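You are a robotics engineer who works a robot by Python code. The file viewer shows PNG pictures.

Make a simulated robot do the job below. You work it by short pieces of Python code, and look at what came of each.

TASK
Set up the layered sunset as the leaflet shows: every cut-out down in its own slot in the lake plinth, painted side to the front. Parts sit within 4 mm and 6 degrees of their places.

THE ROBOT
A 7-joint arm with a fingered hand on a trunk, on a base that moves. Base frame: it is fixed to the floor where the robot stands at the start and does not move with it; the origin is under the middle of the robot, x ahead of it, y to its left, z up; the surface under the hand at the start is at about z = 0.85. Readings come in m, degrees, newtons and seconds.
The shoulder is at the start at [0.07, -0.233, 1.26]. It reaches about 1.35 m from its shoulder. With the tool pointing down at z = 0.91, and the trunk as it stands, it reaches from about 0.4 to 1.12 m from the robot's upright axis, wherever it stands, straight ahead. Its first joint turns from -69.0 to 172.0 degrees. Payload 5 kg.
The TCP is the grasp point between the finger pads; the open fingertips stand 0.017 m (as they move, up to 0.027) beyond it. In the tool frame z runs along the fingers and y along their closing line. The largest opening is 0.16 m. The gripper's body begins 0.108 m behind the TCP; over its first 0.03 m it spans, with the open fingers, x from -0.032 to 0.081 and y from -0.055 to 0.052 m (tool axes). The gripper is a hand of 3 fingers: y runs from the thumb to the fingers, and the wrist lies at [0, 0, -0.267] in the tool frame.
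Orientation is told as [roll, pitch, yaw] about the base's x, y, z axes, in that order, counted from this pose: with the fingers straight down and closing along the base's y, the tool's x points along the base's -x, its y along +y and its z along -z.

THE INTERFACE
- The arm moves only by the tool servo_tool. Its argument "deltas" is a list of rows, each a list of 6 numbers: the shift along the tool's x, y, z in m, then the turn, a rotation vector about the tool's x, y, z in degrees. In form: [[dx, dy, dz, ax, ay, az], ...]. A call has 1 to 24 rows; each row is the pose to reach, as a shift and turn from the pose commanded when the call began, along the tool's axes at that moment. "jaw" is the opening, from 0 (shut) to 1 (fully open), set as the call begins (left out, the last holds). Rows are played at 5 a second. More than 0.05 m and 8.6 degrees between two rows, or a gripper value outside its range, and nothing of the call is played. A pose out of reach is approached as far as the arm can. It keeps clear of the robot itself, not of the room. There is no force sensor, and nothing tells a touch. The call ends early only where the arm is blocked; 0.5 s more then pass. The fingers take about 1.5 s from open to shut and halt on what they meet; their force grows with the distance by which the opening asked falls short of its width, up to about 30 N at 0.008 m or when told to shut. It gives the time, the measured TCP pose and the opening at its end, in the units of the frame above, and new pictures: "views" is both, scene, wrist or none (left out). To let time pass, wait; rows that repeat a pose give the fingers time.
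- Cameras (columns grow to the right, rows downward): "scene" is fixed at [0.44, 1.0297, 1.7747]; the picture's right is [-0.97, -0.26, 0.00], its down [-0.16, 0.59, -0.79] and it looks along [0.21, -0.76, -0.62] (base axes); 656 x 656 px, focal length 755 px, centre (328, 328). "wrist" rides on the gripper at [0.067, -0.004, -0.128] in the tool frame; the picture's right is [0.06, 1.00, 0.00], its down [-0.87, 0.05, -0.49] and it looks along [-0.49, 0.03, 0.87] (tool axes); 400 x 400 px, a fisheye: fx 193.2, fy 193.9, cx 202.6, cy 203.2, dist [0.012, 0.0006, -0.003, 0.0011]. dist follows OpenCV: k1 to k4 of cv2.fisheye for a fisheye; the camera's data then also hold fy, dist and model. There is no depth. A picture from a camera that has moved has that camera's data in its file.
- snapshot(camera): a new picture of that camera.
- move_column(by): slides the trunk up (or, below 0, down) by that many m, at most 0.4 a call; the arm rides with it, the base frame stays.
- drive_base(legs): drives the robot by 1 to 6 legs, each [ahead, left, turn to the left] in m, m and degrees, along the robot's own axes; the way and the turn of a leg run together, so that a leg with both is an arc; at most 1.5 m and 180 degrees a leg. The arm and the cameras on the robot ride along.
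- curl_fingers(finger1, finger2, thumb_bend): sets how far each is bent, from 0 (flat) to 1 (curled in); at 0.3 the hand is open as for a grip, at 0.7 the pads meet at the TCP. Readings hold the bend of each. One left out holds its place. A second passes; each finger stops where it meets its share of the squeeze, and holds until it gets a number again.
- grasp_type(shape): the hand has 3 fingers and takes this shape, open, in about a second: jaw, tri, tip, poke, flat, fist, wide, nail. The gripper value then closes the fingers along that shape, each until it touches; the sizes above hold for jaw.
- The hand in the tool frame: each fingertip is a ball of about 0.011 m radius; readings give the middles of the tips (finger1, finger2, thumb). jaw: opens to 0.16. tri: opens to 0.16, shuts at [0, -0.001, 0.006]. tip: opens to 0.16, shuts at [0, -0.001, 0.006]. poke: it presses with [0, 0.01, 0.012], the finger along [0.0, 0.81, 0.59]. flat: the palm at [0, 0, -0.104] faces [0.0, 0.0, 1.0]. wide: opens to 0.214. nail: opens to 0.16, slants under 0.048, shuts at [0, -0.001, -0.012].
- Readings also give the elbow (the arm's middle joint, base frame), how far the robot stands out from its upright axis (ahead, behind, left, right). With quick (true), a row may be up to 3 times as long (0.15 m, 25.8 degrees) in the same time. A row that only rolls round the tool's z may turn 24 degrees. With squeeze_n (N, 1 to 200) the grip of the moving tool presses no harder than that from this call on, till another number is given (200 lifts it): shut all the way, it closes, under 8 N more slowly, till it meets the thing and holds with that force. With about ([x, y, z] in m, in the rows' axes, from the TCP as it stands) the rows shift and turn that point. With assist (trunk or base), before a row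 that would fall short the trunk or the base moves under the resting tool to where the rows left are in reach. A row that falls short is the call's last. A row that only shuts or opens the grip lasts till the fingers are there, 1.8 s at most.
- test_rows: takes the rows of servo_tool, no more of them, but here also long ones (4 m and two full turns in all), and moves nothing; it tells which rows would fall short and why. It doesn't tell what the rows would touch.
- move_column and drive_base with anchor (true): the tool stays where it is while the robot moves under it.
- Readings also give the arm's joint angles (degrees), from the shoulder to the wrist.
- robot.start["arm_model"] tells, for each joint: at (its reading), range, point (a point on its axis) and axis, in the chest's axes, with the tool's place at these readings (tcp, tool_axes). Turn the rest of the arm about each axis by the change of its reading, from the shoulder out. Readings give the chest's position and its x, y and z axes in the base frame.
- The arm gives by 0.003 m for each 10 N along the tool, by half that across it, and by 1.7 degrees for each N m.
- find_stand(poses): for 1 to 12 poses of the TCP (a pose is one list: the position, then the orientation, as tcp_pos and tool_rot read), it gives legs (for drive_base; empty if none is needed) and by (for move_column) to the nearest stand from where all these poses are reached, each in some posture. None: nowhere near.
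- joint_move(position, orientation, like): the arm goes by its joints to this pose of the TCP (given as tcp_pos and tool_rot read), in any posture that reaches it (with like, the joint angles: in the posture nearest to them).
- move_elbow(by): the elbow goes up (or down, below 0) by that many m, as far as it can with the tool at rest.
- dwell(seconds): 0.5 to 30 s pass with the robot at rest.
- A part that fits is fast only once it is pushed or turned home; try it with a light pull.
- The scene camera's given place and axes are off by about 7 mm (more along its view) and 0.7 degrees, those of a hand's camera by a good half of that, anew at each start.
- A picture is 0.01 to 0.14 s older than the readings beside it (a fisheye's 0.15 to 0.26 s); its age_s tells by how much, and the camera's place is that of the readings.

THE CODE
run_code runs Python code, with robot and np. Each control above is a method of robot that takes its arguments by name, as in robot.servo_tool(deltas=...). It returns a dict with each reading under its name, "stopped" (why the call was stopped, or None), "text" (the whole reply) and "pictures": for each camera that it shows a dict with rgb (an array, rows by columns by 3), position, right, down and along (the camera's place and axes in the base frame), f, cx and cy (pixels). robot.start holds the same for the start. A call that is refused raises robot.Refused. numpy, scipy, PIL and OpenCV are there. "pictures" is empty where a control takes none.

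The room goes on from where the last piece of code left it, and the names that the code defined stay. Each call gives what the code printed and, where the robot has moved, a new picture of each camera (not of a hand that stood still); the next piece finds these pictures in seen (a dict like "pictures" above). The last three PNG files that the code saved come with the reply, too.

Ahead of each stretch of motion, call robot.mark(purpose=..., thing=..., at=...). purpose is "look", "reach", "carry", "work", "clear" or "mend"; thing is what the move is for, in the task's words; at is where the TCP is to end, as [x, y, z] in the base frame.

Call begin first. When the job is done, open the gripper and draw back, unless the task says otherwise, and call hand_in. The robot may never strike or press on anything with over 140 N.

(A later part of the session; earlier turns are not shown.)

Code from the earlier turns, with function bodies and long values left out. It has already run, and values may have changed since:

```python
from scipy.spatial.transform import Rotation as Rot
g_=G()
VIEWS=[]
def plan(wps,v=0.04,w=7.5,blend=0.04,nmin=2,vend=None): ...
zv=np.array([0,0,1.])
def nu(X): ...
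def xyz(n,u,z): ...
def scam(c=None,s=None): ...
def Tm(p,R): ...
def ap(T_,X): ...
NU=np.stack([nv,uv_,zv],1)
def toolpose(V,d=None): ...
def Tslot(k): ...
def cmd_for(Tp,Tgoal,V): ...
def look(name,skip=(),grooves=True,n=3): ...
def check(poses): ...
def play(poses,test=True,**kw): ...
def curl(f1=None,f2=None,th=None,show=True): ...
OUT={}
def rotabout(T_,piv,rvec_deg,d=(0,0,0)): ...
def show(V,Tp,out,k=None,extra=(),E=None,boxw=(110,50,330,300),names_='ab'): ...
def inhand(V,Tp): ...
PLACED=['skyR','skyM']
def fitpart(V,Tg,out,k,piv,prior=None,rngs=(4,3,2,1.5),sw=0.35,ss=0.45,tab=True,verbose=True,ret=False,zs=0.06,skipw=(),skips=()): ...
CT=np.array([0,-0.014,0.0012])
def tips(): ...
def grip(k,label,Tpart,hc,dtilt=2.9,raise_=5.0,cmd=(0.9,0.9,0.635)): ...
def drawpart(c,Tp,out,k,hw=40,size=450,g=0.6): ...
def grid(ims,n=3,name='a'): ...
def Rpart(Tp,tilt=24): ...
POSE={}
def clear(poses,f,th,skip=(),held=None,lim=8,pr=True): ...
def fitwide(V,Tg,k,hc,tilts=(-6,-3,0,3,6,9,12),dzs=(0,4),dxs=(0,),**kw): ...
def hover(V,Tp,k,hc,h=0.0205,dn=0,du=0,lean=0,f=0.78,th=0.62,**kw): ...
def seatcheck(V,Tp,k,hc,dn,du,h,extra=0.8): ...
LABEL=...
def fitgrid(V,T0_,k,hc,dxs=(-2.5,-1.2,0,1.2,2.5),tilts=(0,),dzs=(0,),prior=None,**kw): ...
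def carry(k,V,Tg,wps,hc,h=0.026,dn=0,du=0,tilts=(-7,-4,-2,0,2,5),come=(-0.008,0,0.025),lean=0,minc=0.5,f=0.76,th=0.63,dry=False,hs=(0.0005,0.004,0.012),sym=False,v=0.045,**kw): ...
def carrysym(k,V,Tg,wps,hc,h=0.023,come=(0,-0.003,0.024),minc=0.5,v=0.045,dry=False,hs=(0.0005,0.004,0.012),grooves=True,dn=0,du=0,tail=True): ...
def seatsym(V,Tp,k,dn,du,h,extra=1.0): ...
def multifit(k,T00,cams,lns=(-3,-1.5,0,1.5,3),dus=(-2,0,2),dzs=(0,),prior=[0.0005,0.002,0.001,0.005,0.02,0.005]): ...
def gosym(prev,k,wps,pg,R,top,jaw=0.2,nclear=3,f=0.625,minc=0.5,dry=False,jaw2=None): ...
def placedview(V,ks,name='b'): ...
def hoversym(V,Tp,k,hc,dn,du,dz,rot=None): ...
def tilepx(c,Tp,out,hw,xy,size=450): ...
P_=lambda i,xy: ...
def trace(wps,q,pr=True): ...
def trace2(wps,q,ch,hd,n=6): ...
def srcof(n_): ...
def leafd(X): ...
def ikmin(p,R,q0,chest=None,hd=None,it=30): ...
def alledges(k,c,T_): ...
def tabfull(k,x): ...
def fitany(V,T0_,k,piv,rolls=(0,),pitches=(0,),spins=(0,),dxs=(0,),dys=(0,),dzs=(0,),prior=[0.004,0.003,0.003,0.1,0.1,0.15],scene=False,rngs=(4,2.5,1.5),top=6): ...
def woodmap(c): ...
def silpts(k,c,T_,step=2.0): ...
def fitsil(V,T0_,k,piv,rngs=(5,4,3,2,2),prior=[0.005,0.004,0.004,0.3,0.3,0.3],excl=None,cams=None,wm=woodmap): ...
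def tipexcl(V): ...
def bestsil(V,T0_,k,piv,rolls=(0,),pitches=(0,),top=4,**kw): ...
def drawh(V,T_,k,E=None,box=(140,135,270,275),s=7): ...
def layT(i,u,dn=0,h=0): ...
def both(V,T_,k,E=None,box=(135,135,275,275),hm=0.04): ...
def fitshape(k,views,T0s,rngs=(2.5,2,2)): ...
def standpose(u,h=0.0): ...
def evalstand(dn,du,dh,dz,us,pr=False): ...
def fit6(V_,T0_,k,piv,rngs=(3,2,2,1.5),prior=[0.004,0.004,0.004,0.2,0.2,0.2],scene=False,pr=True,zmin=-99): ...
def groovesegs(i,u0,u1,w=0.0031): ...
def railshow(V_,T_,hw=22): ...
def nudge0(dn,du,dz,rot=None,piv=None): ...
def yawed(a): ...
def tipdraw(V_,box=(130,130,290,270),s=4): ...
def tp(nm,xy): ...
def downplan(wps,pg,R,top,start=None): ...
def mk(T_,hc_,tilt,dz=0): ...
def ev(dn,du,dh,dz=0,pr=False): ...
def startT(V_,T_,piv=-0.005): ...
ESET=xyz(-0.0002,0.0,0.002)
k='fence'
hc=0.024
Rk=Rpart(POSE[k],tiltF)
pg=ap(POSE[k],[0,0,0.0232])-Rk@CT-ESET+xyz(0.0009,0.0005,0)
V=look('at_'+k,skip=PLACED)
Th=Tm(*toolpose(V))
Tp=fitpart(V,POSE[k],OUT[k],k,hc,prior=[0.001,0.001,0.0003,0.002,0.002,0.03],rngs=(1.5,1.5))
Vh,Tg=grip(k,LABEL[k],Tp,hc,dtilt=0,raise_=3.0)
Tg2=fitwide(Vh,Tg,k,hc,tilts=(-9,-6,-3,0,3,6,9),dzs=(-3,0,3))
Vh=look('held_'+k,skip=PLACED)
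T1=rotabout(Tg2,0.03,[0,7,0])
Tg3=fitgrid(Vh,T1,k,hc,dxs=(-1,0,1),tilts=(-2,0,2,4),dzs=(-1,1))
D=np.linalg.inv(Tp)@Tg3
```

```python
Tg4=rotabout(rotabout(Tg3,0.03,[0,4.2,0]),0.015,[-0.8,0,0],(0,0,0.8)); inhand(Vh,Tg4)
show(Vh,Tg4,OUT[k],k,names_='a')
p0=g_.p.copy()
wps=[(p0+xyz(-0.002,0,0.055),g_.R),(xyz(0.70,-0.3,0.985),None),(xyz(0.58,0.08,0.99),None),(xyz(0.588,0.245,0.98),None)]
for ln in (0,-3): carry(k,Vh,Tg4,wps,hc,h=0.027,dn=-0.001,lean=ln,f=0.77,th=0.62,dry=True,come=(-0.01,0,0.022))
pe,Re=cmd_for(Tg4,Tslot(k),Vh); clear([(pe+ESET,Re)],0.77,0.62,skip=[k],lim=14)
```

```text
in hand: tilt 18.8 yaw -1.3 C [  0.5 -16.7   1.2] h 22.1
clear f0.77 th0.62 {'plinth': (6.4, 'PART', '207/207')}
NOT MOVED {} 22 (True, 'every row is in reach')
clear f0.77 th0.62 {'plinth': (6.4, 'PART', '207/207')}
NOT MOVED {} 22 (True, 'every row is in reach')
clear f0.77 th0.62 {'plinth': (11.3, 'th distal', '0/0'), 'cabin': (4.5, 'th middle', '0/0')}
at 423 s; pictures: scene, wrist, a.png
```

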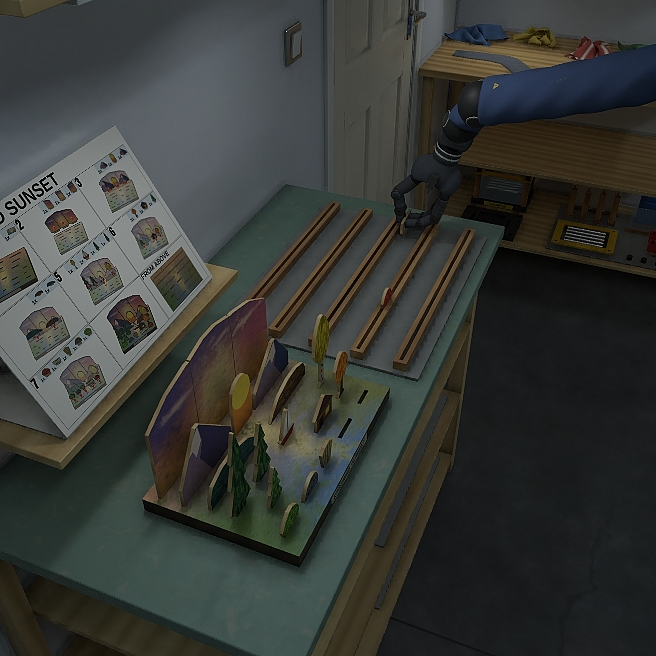

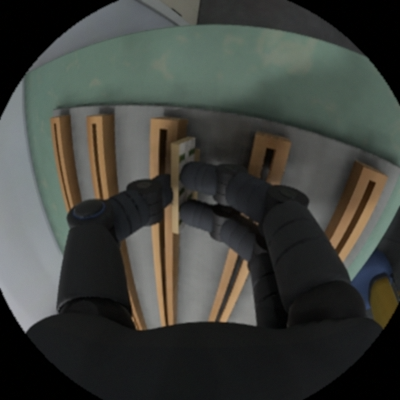

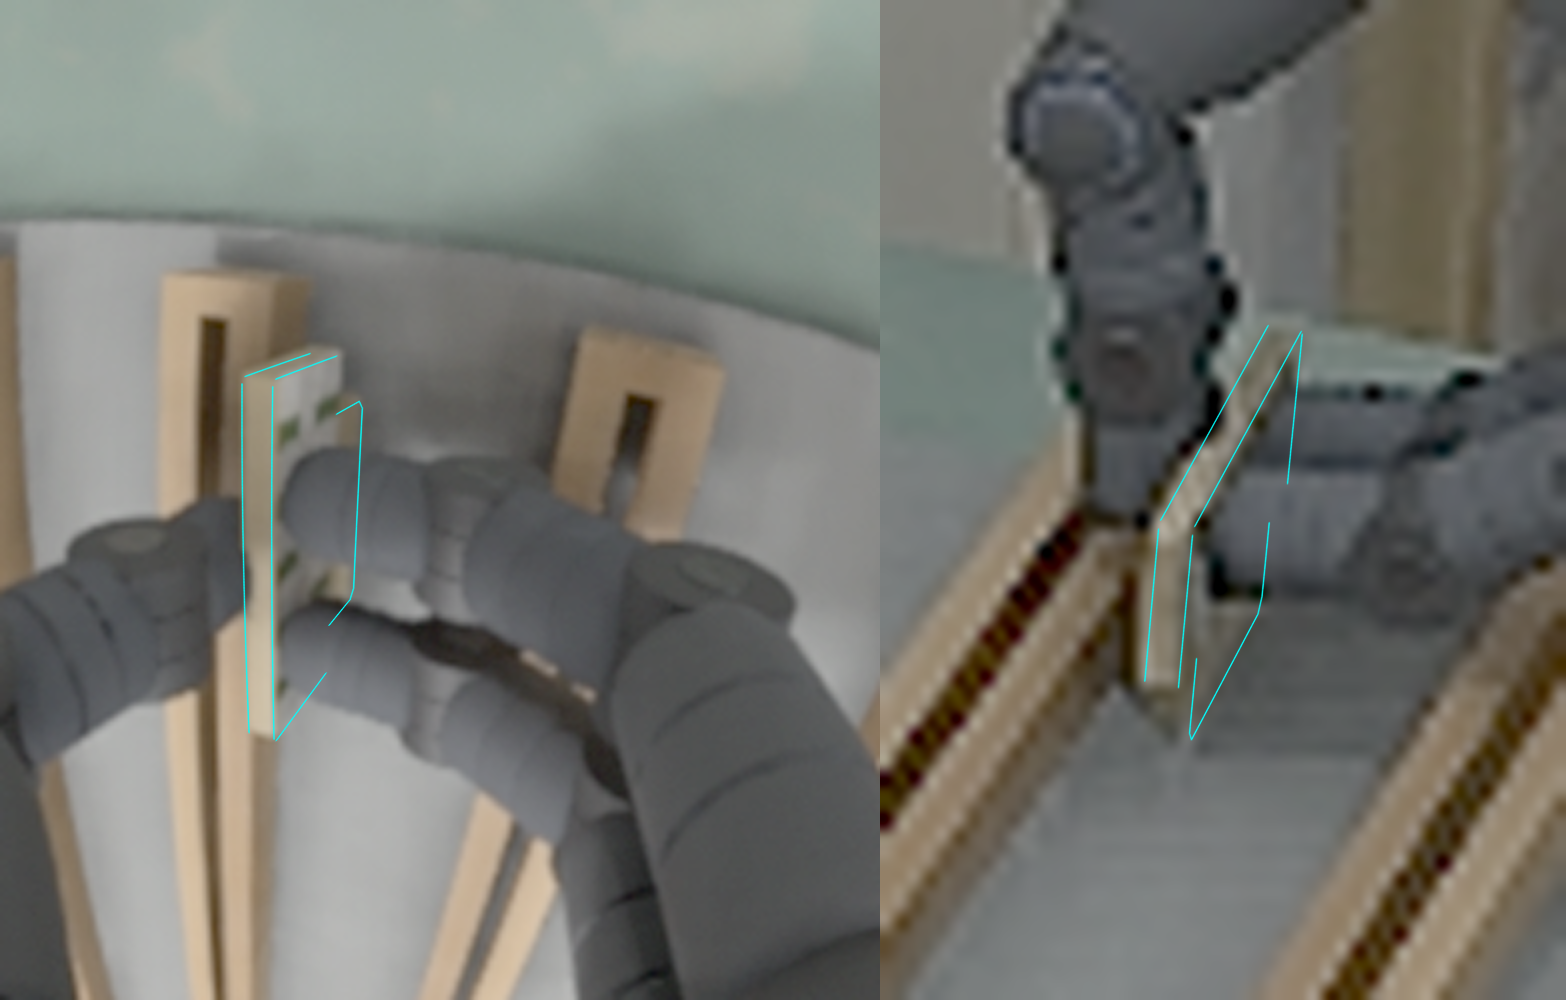

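```python
Vo,To=carry(k,Vh,Tg4,wps,hc,h=0.027,dn=-0.001,f=0.77,th=0.62,come=(-0.01,0,0.022),dzs=(-2,0,2))
POSE.pop(k,None)
```

```text
clear f0.77 th0.62 {'plinth': (6.4, 'PART', '207/207')}
t 427.9 tcp [0.6354, 0.1676, 0.9234] [-18.5, 1.3, 81.1] err mm [-0.8  1.7  2.1] [-0.    0.13  0.08] w 0.0126 q [-12.5, 118.2, 0.6, 123.9, -61.8, -3.3, -9.8]
bend [0.77, 0.77, 0.63] tips [[14.9, -6.9, -4.0], [-15.4, -7.2, -2.7], [0.7, -28.6, 6.0]]
  (frames: 12)
over_fence feat 4 slots 2 rms 0.36 | vs cmd: vis [0.3 0.9 1.9] [-0.08  0.09  0.11] read [-1.1  1.5  2.1] sd [0.33 0.29 0.73]
[(0.78, 3, -2), (0.78, 0, -2), (0.8, 0, 0), (0.89, 3, 0), (0.98, -3, -2), (1.07, 6, -2), (1.08, 9, -2), (1.1, 12, -2)]
fit n [50, 33] med 0.37 shift [-0.5 -0.3  1. ] [-0.68 -0.35 -0.33]
tips in part [[-10.5, -13.6, 23.7], [-9.7, 16.7, 22.3], [13.3, 0.5, 20.7]]
REL (array([-1.22, -0.73, 27.91]), array([-0.85, -0.6 , -1.07])) TIP [-1.05 -0.97 11.62]
in hand: tilt 17.9 yaw -0.2 C [  1.3 -16.2   1.2] h 21.5
at 428 s; pictures: scene, wrist, a.png, b.png
```

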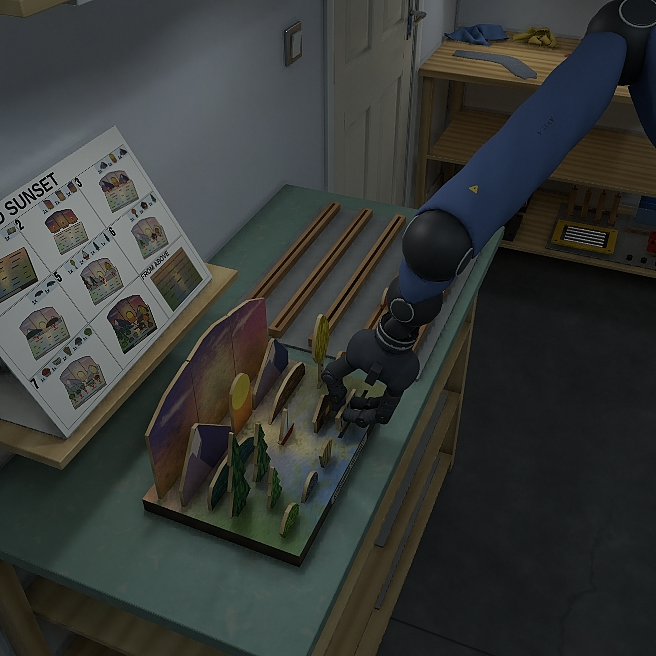

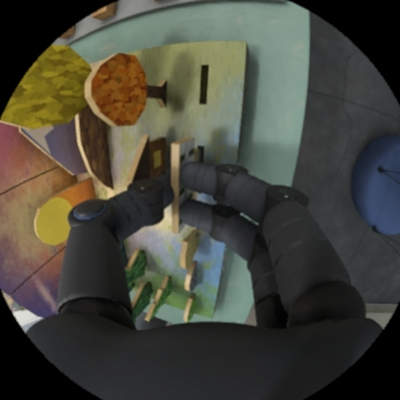

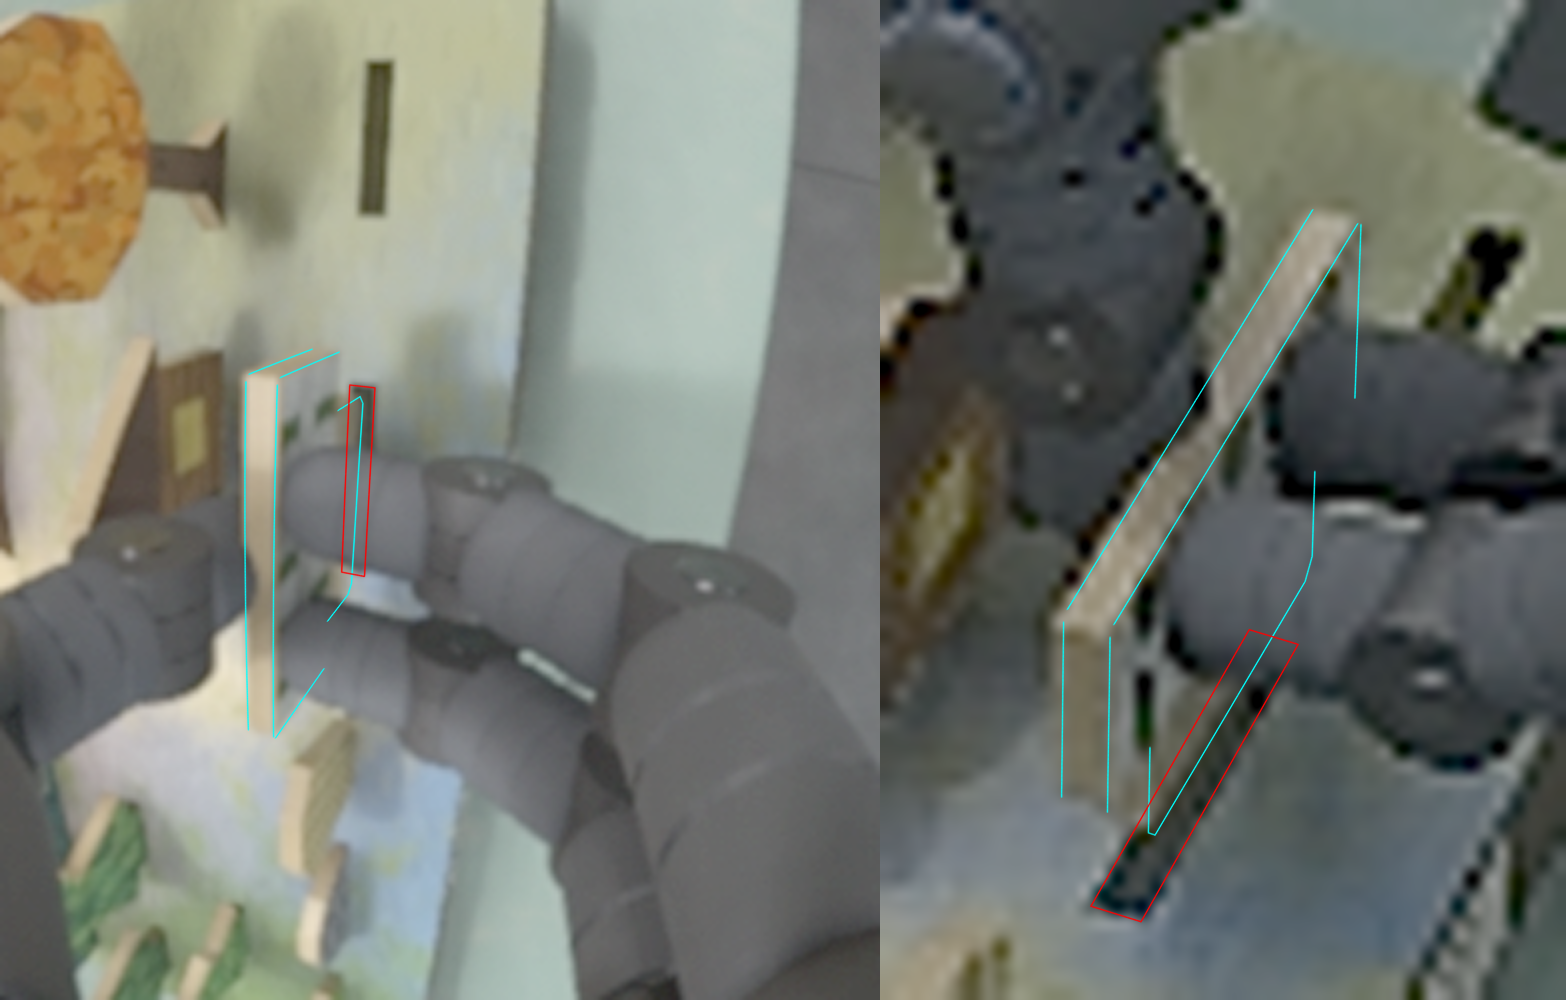

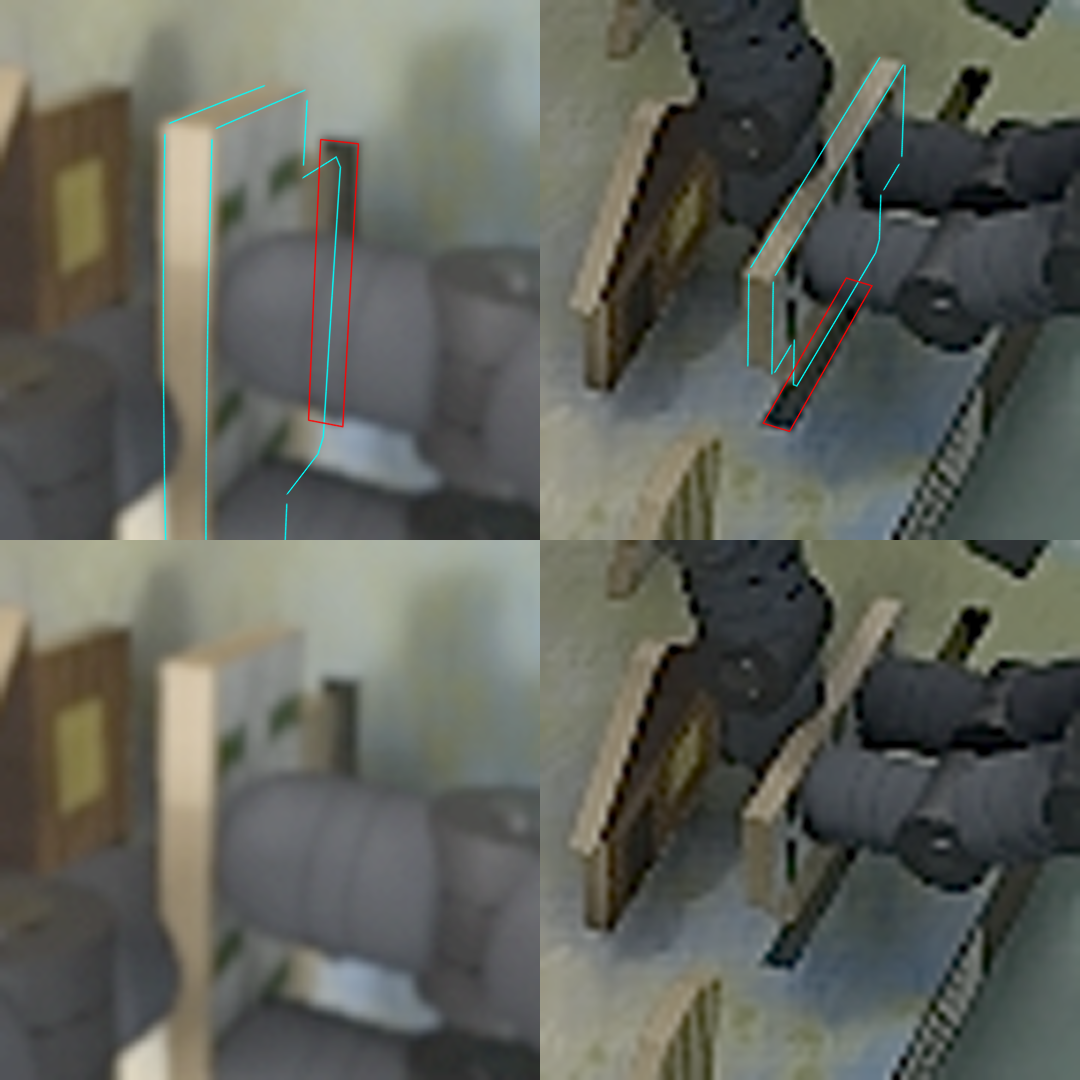

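```python
Vo2,To2=hover(Vo,To,k,hc,h=0.0203,f=0.77,th=0.625)
```

```text
clear f0.77 th0.62 {'plinth': (9.8, 'th distal', '6/6'), 'cabin': (3.5, 'th middle', '6/6')}
t 428.9 tcp [0.6392, 0.168, 0.9149] [-18.0, 0.6, 81.9] err mm [1.  1.2 1.1] [-0.16  0.04 -0.2 ] w 0.0126 q [-12.5, 117.2, 0.1, 123.2, -61.0, -3.4, -11.5]
  (frames: 12)
hover_fence feat 2 slots 2 rms 0.24 | vs cmd: vis [1.2 0.2 1.2] [-0.25 -0.06 -0.22] read [0.8 1.4 1.1] sd [0.34 0.27 0.86]
fit n [45, 35] med 0.66 shift [ 0.3  0.4 -0.5] [0.19 0.16 0.14]
REL (array([ 1.63,  0.49, 19.09]), array([ 0.01,  0.01, -0.19])) TIP [1.62 0.49 2.79] prev-fit TIP [1.47 0.01 3.26]
bend [0.77, 0.77, 0.63] tips [[14.9, -6.9, -4.0], [-15.4, -7.2, -2.7], [0.7, -28.6, 6.0]]
at 429 s; pictures: scene, wrist, a.png, b.png
```

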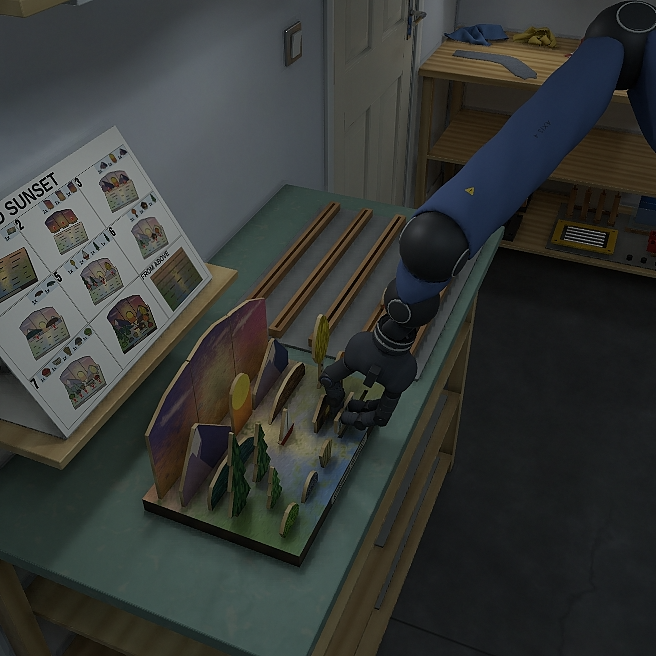

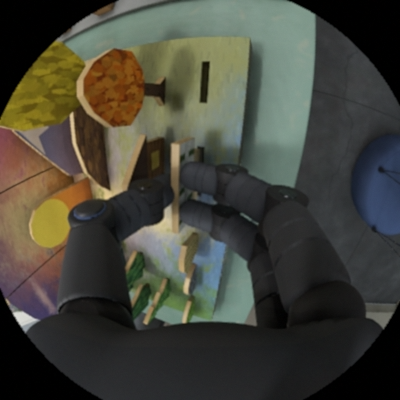

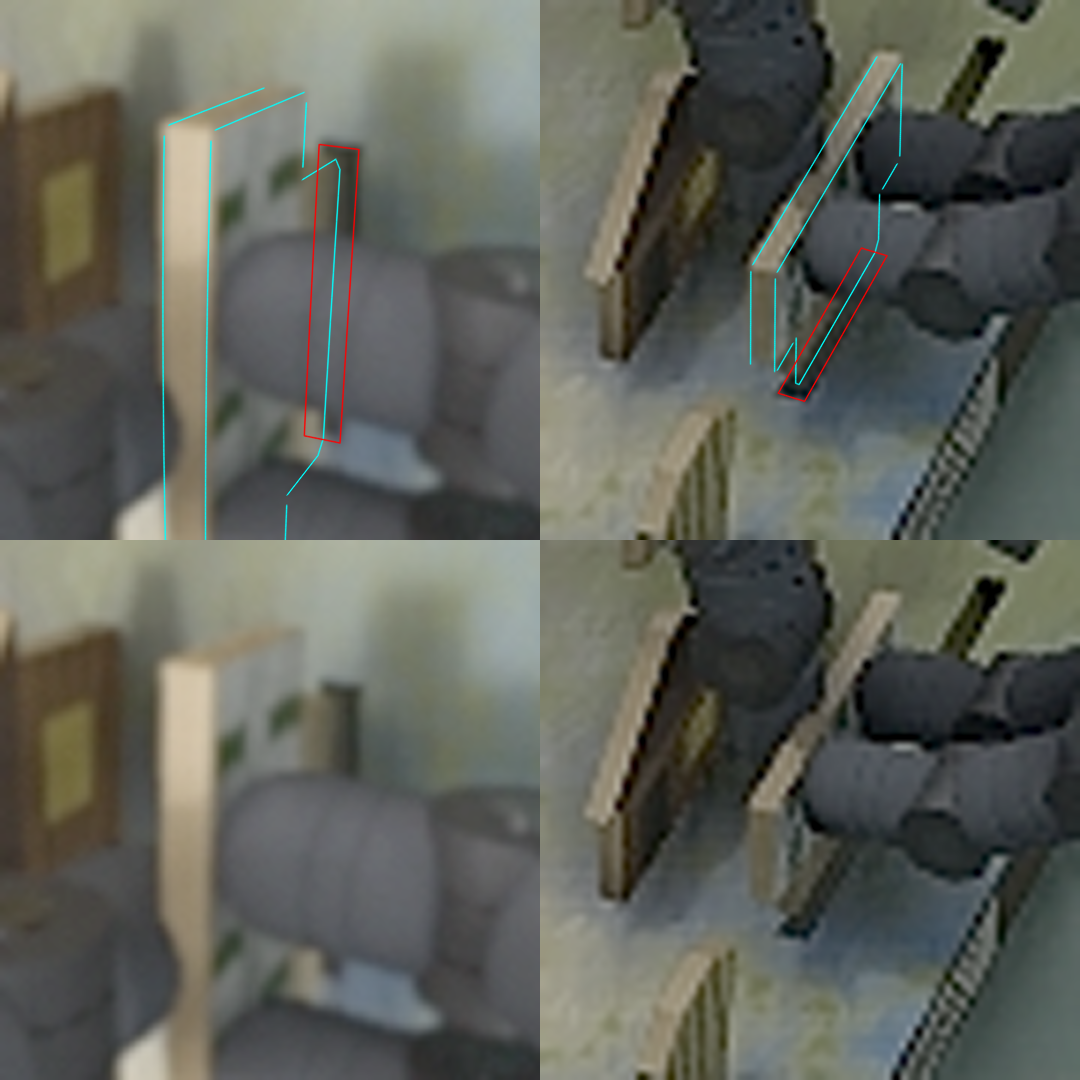

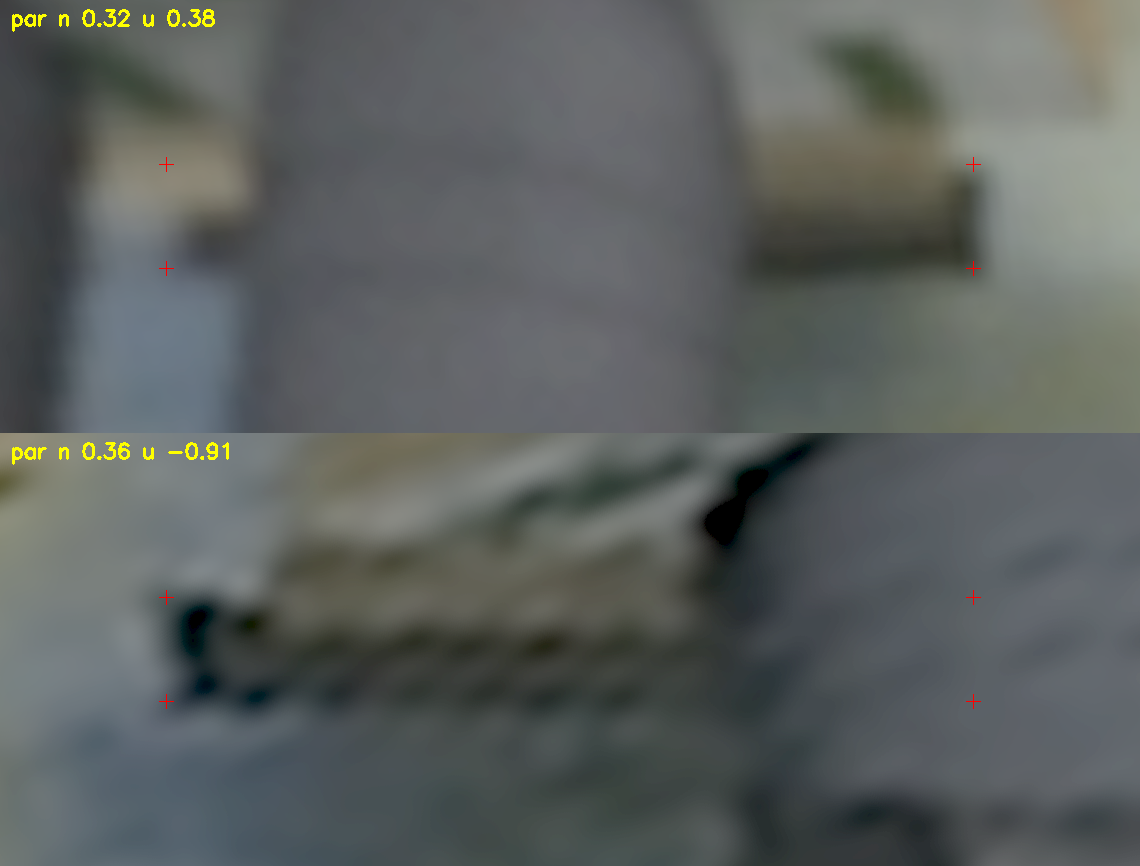

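```python
Vi,Ti=seatcheck(Vo2,To2,k,hc,-1.5,0.6,19.3,extra=1.0)
```

```text
t 430.8 tcp [0.6379, 0.1685, 0.895] [-18.0, 0.6, 81.9] err mm [1.1 0.9 1.5] [-0.16  0.04 -0.2 ] w 0.0126 q [-14.5, 116.4, 0.2, 123.4, -60.0, -5.3, -11.4]
  (frames: 12)
in_fence feat 2 slots 2 rms 0.80 | vs cmd: vis [ 1.1 -0.6  0.9] [-0.22 -0.02 -0.04] read [0.9 1.1 1.5] sd [0.45 0.36 1.  ]
[(0.93, 0), (0.94, 4), (1.79, 8), (1.89, 12), (2.17, 16)]
REL (array([ 0.3 ,  0.  , -0.08]), array([ 0.03, -1.42, -0.1 ]))
bend [0.77, 0.77, 0.63] tips [[14.9, -6.9, -4.0], [-15.4, -7.2, -2.7], [0.1, -28.3, 5.4]]
at 431 s; pictures: scene, wrist, a.png, b.png
```

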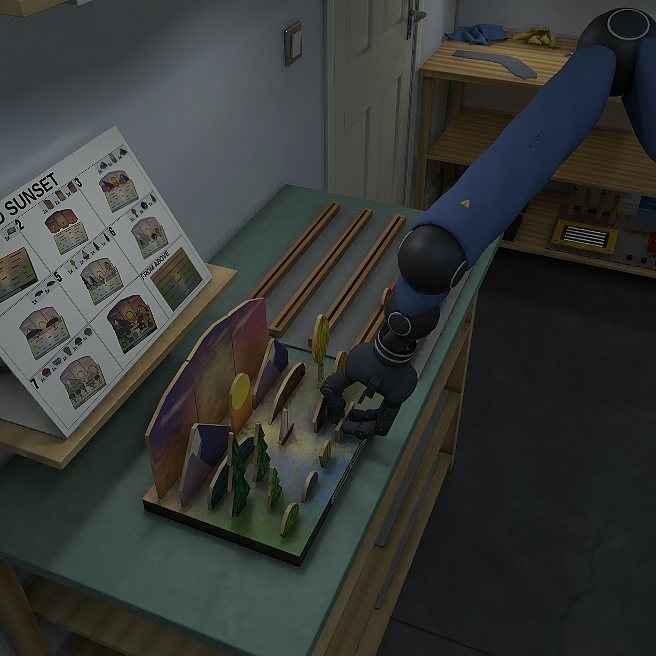

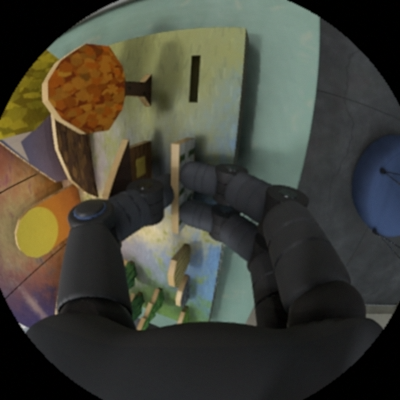

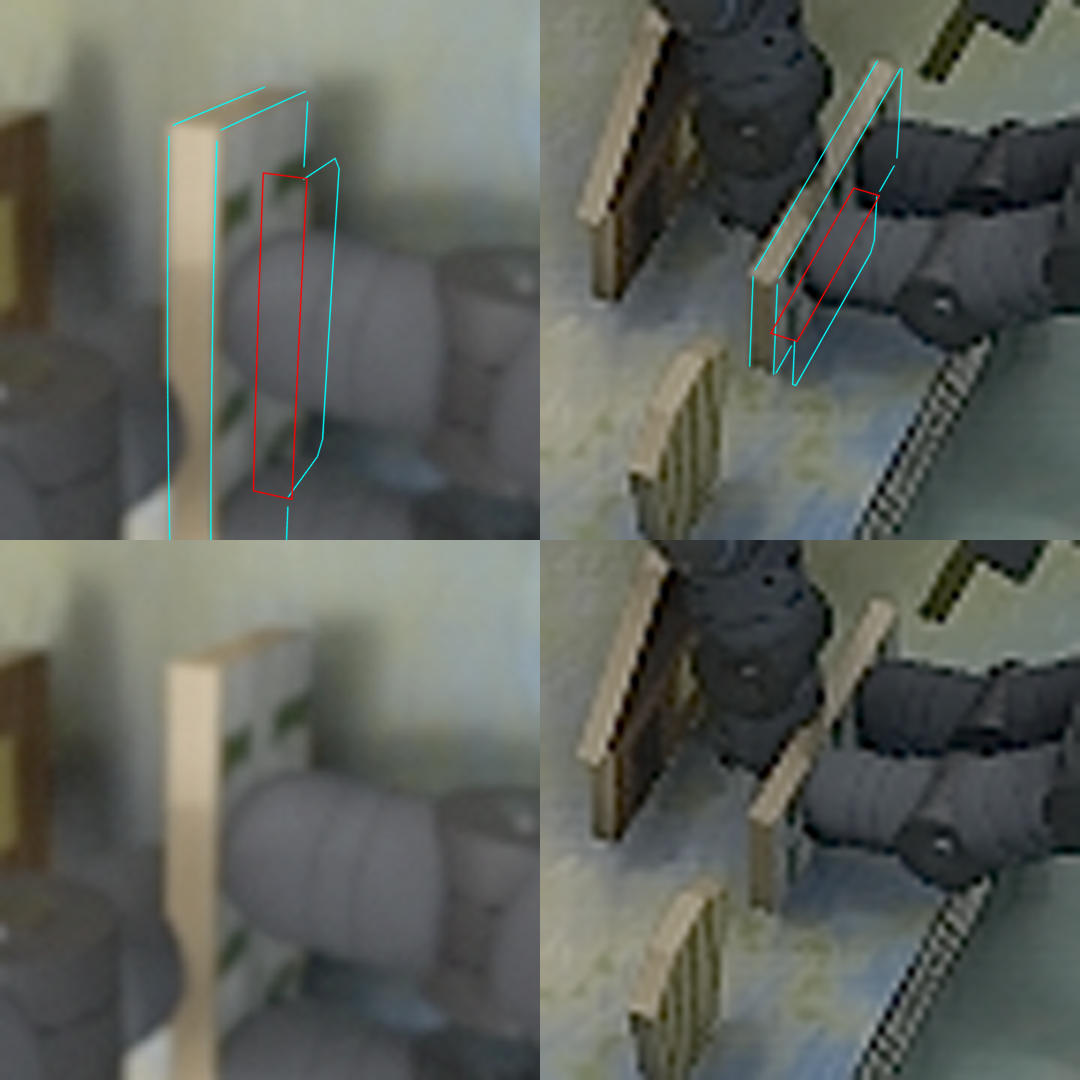

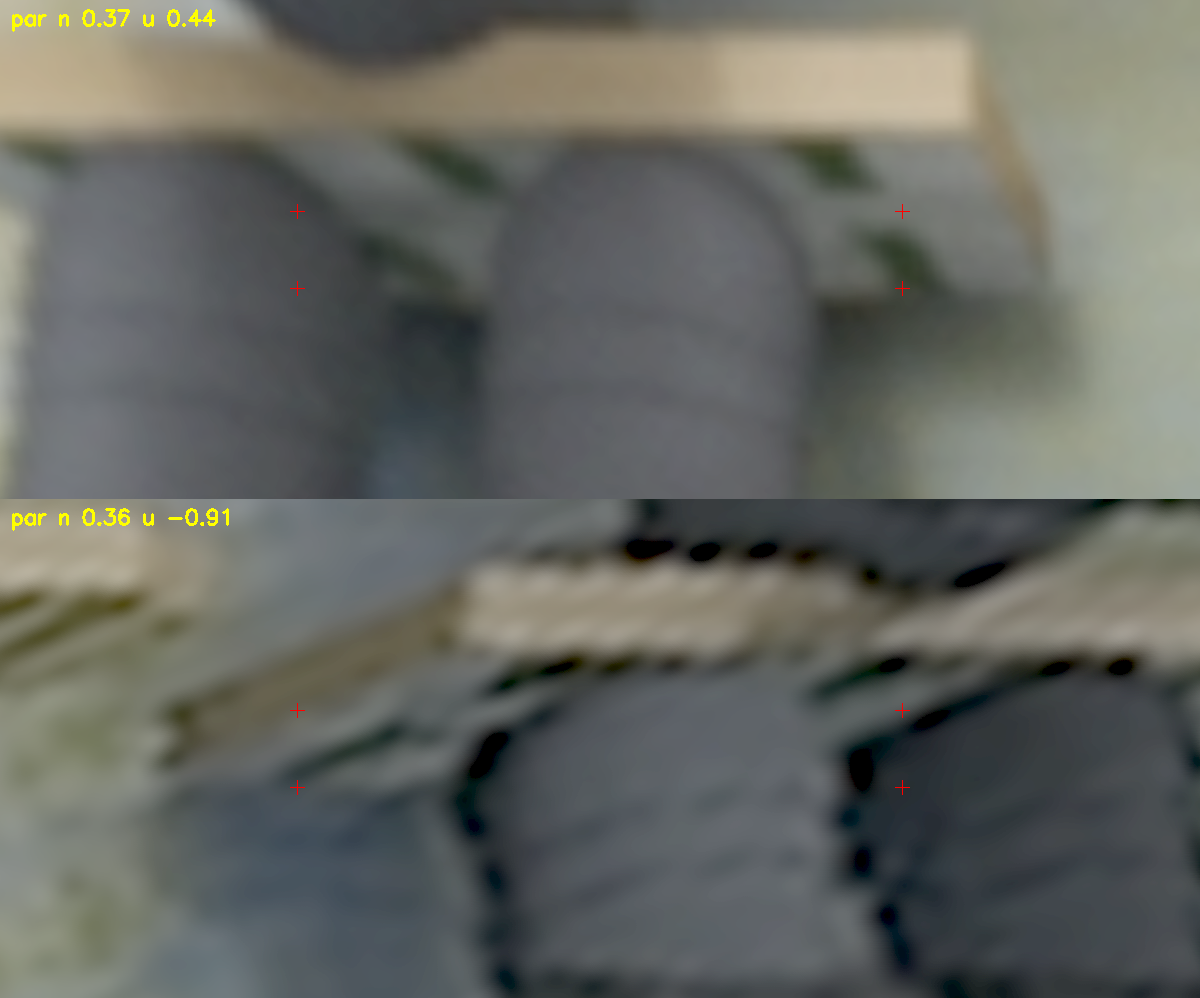

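```python
PLACED.append('fence')
pv,Rv=toolpose(Vi)
for f,th in ((0.77,0.627),(0.72,0.615),(0.72,0.61),(0.715,0.60),(0.70,0.61)):
    clear([(pv,Rv),(pv+0.03*zv,Rv)],f,th,lim=8)
kb='rbush'; print(nu(POSE[kb][:3,3])*1e3, Rot.from_matrix(NU.T@POSE[kb][:3,:3]).as_rotvec(degrees=True))
for tilt in (20,23,26):
  for hcf in (0.021,0.024):
    Rk=Rpart(POSE[kb],tilt); pgf=ap(POSE[kb],[0,0,hcf])-Rk@CT
    Rs=Rpart(Tslot(kb),tilt); ps=ap(Tslot(kb),[0,0,hcf])-Rs@CT
    print(tilt,hcf,'pick',{a:b[:2] for a,b in clear([(pgf,Rk)],0.72,0.61,lim=12,pr=False).items()})
    print('    slot',clear([(ps+0.05*zv,Rs),(ps,Rs)],0.765,0.625,skip=[kb],lim=12,pr=False),clear([(ps,Rs)],0.73,0.61,skip=[kb],lim=12,pr=False))
print(OUT['orange'])
```

```text
clear f0.77 th0.63 {'cabin': (3.7, 'th middle', '0/8'), 'fence': (-2.7, 'th distal', '0/8')}
clear f0.72 th0.61 {'plinth': (2.0, 'f2 distal', '0/8'), 'cabin': (2.4, 'th middle', '0/8'), 'fence': (-0.2, 'th distal', '0/8')}
clear f0.72 th0.61 {'plinth': (2.0, 'f2 distal', '0/8'), 'cabin': (1.9, 'th middle', '0/8'), 'fence': (0.8, 'th distal', '0/8')}
clear f0.71 th0.60 {'plinth': (1.4, 'f2 distal', '0/8'), 'cabin': (0.8, 'th middle', '0/8'), 'fence': (2.8, 'th distal', '0/8')}
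clear f0.70 th0.61 {'plinth': (-0.2, 'f2 distal', '0/8'), 'cabin': (1.9, 'th middle', '0/8'), 'fence': (0.8, 'th distal', '0/8')}
[ 684.39312388 -108.50954372  874.53670982] [-0.00074758  0.12318386  0.53705497]
20 0.021 pick {'rail1': (3.9, 'f2 distal'), 'rbush': (3.0, 'th distal')}
    slot {'plinth': (10.5, 'th distal', '13/13'), 'orange': (-0.8, 'th middle', '12/13')} {'plinth': (5.0, 'f1 distal', '0/0'), 'orange': (-1.9, 'th middle', '0/0')}
20 0.024 pick {'rail1': (6.4, 'f2 distal'), 'rbush': (3.0, 'th distal')}
    slot {'orange': (-0.8, 'th middle', '13/13')} {'plinth': (8.0, 'f1 distal', '0/0'), 'orange': (-1.9, 'th middle', '0/0')}
23 0.021 pick {'rail1': (2.8, 'f2 distal'), 'rbush': (2.9, 'th distal')}
    slot {'plinth': (9.7, 'f1 distal', '13/13'), 'orange': (2.6, 'th middle', '13/13')} {'plinth': (3.9, 'f1 distal', '0/0'), 'orange': (1.5, 'th middle', '0/0')}
23 0.024 pick {'rail1': (5.2, 'f2 distal'), 'rbush': (2.9, 'th distal')}
    slot {'orange': (2.6, 'th middle', '13/13')} {'plinth': (6.8, 'f1 distal', '0/0'), 'orange': (1.5, 'th middle', '0/0')}
26 0.021 pick {'rail0': (10.7, 'f1 middle'), 'rail1': (1.6, 'f2 distal'), 'rbush': (2.8, 'th distal')}
    slot {'plinth': (8.1, 'f1 distal', '13/13'), 'orange': (6.0, 'th middle', '13/13')} {'plinth': (2.4, 'f1 distal', '0/0'), 'orange': (4.9, 'th middle', '0/0')}
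26 0.024 pick {'rail1': (4.0, 'f2 distal'), 'rbush': (2.8, 'th distal')}
    slot {'plinth': (11.0, 'f1 distal', '13/13'), 'orange': (6.0, 'th middle', '13/13')} {'plinth': (5.3, 'f1 distal', '0/0'), 'orange': (4.9, 'th middle', '0/0')}
[(np.float64(14.188359500411515), np.float64(0.08428525731576911)), (np.float64(5.931898675957988), np.float64(10.571715240166137)), (np.float64(5.171145780100465), np.float64(35.263467385373055)), (np.float64(15.465061451671785), np.float64(39.58629142018362)), (np.float64(26.782584482383964), np.float64(52.77272895001675)), (np.float64(25.417770527837945), np.float64(70.05059949761907)), (np.float64(15.520210145805837), np.float64(84.36199385843418)), (np.float64(3.990148967286915), np.float64(92.92455852026852)), (np.float64(-5.35981402273868), np.float64(92.32220384424907)), (np.float64(-15.414160426411925), np.float64(84.86105038312515)), (np.float64(-25.98552096776238), np.float64(69.39412102405453)), (np.float64(-27.091201363088963), np.float64(52.48794737248182)), (np.float64(-16.474373911916153), np.float64(39.4150397662339)), (np.float64(-5.157630840221747), np.float64(35.05489913379681)), (np.float64(-5.746063792889021), np.float64(10.68840374848454)), (np.float64(-13.133628588264544), np.float64(1.3855857229019866))]
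at 431 s; pictures: none, as the robot has not moved
```

```python
k='rbush'; hc=0.023
Rk=Rpart(POSE[k],26); pg=ap(POSE[k],[0,0,hc])-Rk@CT-ESET
p0,R0c=g_.p.copy(),g_.R; ph=pg+0.036*zv
rel=[(p0+0.003*zv,R0c),(p0+0.012*zv,R0c),(p0+0.026*zv,R0c)]
g_.p=rel[-1][0]
try: pl=plan([(p0+xyz(-0.004,0,0.042),R0c),(xyz(0.588,0.19,0.96),Rk),(xyz(0.595,0.08,0.965),Rk),(ph+xyz(0,0.03,0.022),Rk),(ph,Rk)],v=0.046,blend=0.02)
finally: g_.p=p0
E0=pv-p0
c=clear([(p+E0,R) for p,R in rel+pl],0.72,0.607,lim=14); print(len(pl),check(rel+pl))
bad={a:b for a,b in c.items() if b[0]<(1 if a in('fence','cabin','plinth') else 6)}
if not bad:
    robot.mark(purpose='clear',thing=LABEL['fence'],at=(p0+0.04*zv).tolist())
    curl(0.72,0.72,0.607)
    robot.mark(purpose='reach',thing=LABEL[k],at=pg.tolist())
    play(rel+pl); tips()
    V=look('above_'+k,skip=PLACED)
    Tp=fitpart(V,POSE[k],OUT[k],k,hc,prior=[0.001,0.002,0.0003,0.002,0.02,0.01],rngs=(2,1.5,1.5))
    D=np.linalg.inv(POSE[k])@Tp; print((D[:3,3]*1e3).round(2),Rot.from_matrix(D[:3,:3]).as_rotvec(degrees=True).round(2))
    print('tips in part',(ap(np.linalg.inv(Tp)@Tm(*toolpose(V)),V['tips'])*1e3).round(1).tolist())
    show(V,Tp,OUT[k],k,names_='a'); placedview(V,['fence','cabin','orange'])
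```

```text
clear f0.72 th0.61 {'plinth': (5.1, 'f2 distal', '0/112'), 'cabin': (1.9, 'th middle', '0/112'), 'rbush': (12.0, 'f1 distal', '112/112'), 'fence': (1.4, 'th distal', '0/112')}
11 (True, 'every row is in reach')
bend [0.72, 0.72, 0.6] tips [[15.3, 6.0, 3.8], [-14.6, 6.0, 3.7], [0.2, -32.1, 4.7]] w 0.026 None
t 435.2 tcp [0.6483, -0.2002, 0.931] [-25.6, -0.1, 82.6] err mm [-1.6  0.8  4.5] [0.14 0.26 0.06] w 0.0258 q [23.6, 127.5, -59.4, 108.5, -31.0, 6.0, -46.8]
bend [0.72, 0.72, 0.6] tips [[15.3, 6.0, 3.8], [-14.6, 6.0, 3.7], [0.2, -32.1, 4.7]]
  (frames: 12)
above_rbush feat 78 slots 0 rms 0.54 | vs cmd: vis [-0.1  0.4  7.2] [0.05 0.26 0.  ] read [-1.7  0.6  4.5] sd [0.21 1.   0.27]
fit n [42, 26] med 0.83 shift [-0.2 -4.  -0.1] [-0.   -0.18 -0.42]
[-0.12 -4.   -0.07] [-0.   -0.18 -0.42]
tips in part [[-16.5, -11.0, 53.2], [-16.8, 18.9, 53.3], [18.1, 4.4, 68.8]]
at 435 s; pictures: scene, wrist, a.png, b.png
```

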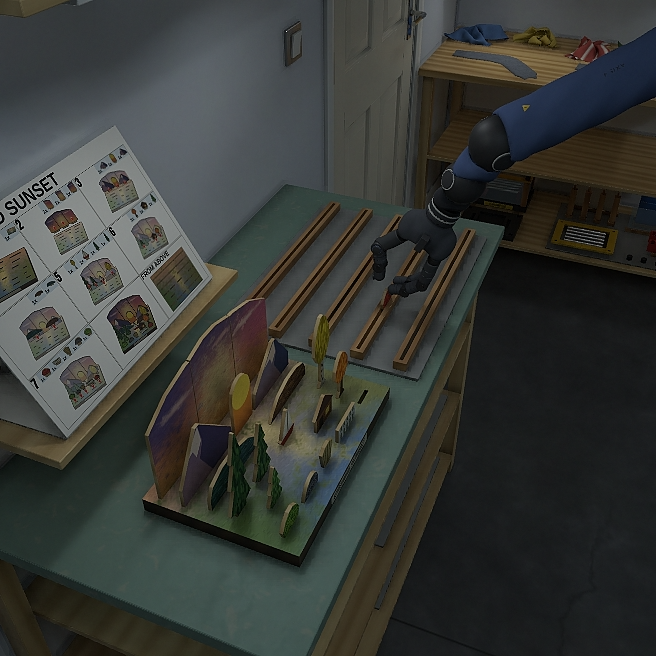

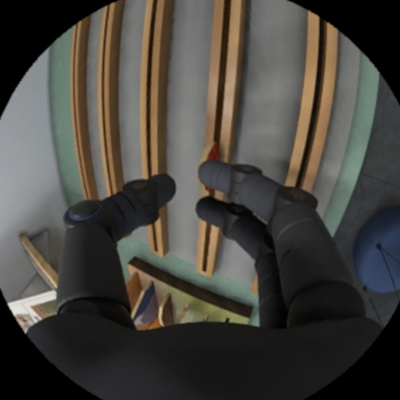

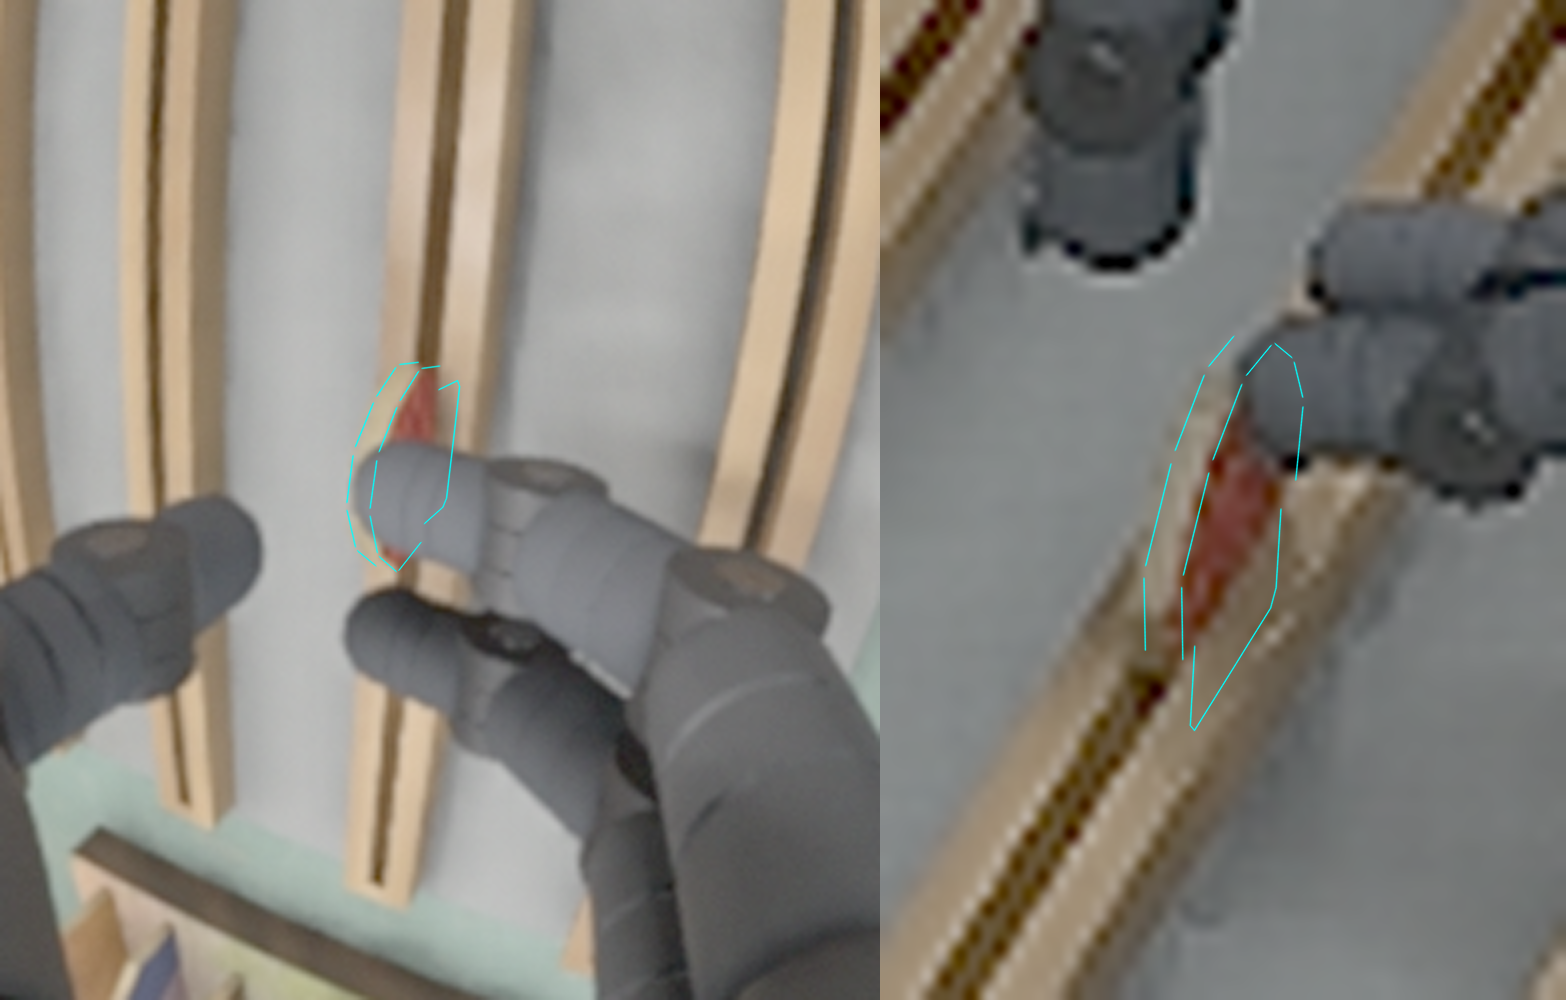

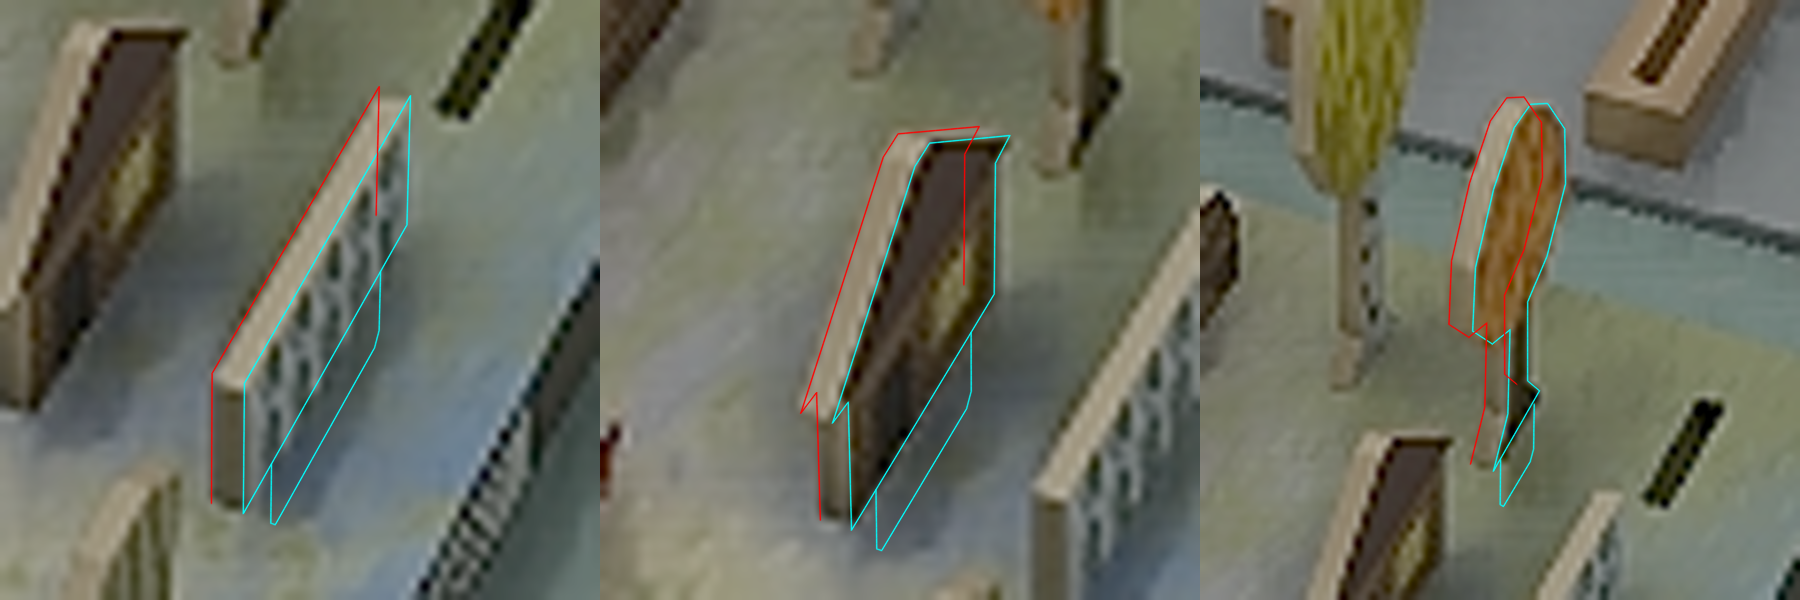

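```python
Vs=[v for v in VIEWS if v['name']=='above_fence'][-1]
grid([drawpart(scam(Vs['scene']),T_,OUT[k],k,24,600) for T_ in (POSE[k],rotabout(POSE[k],0,[0,0,0],(0,-2,0)),Tp)],n=3,name='a')
```

```text
at 435 s; pictures: a.png
```

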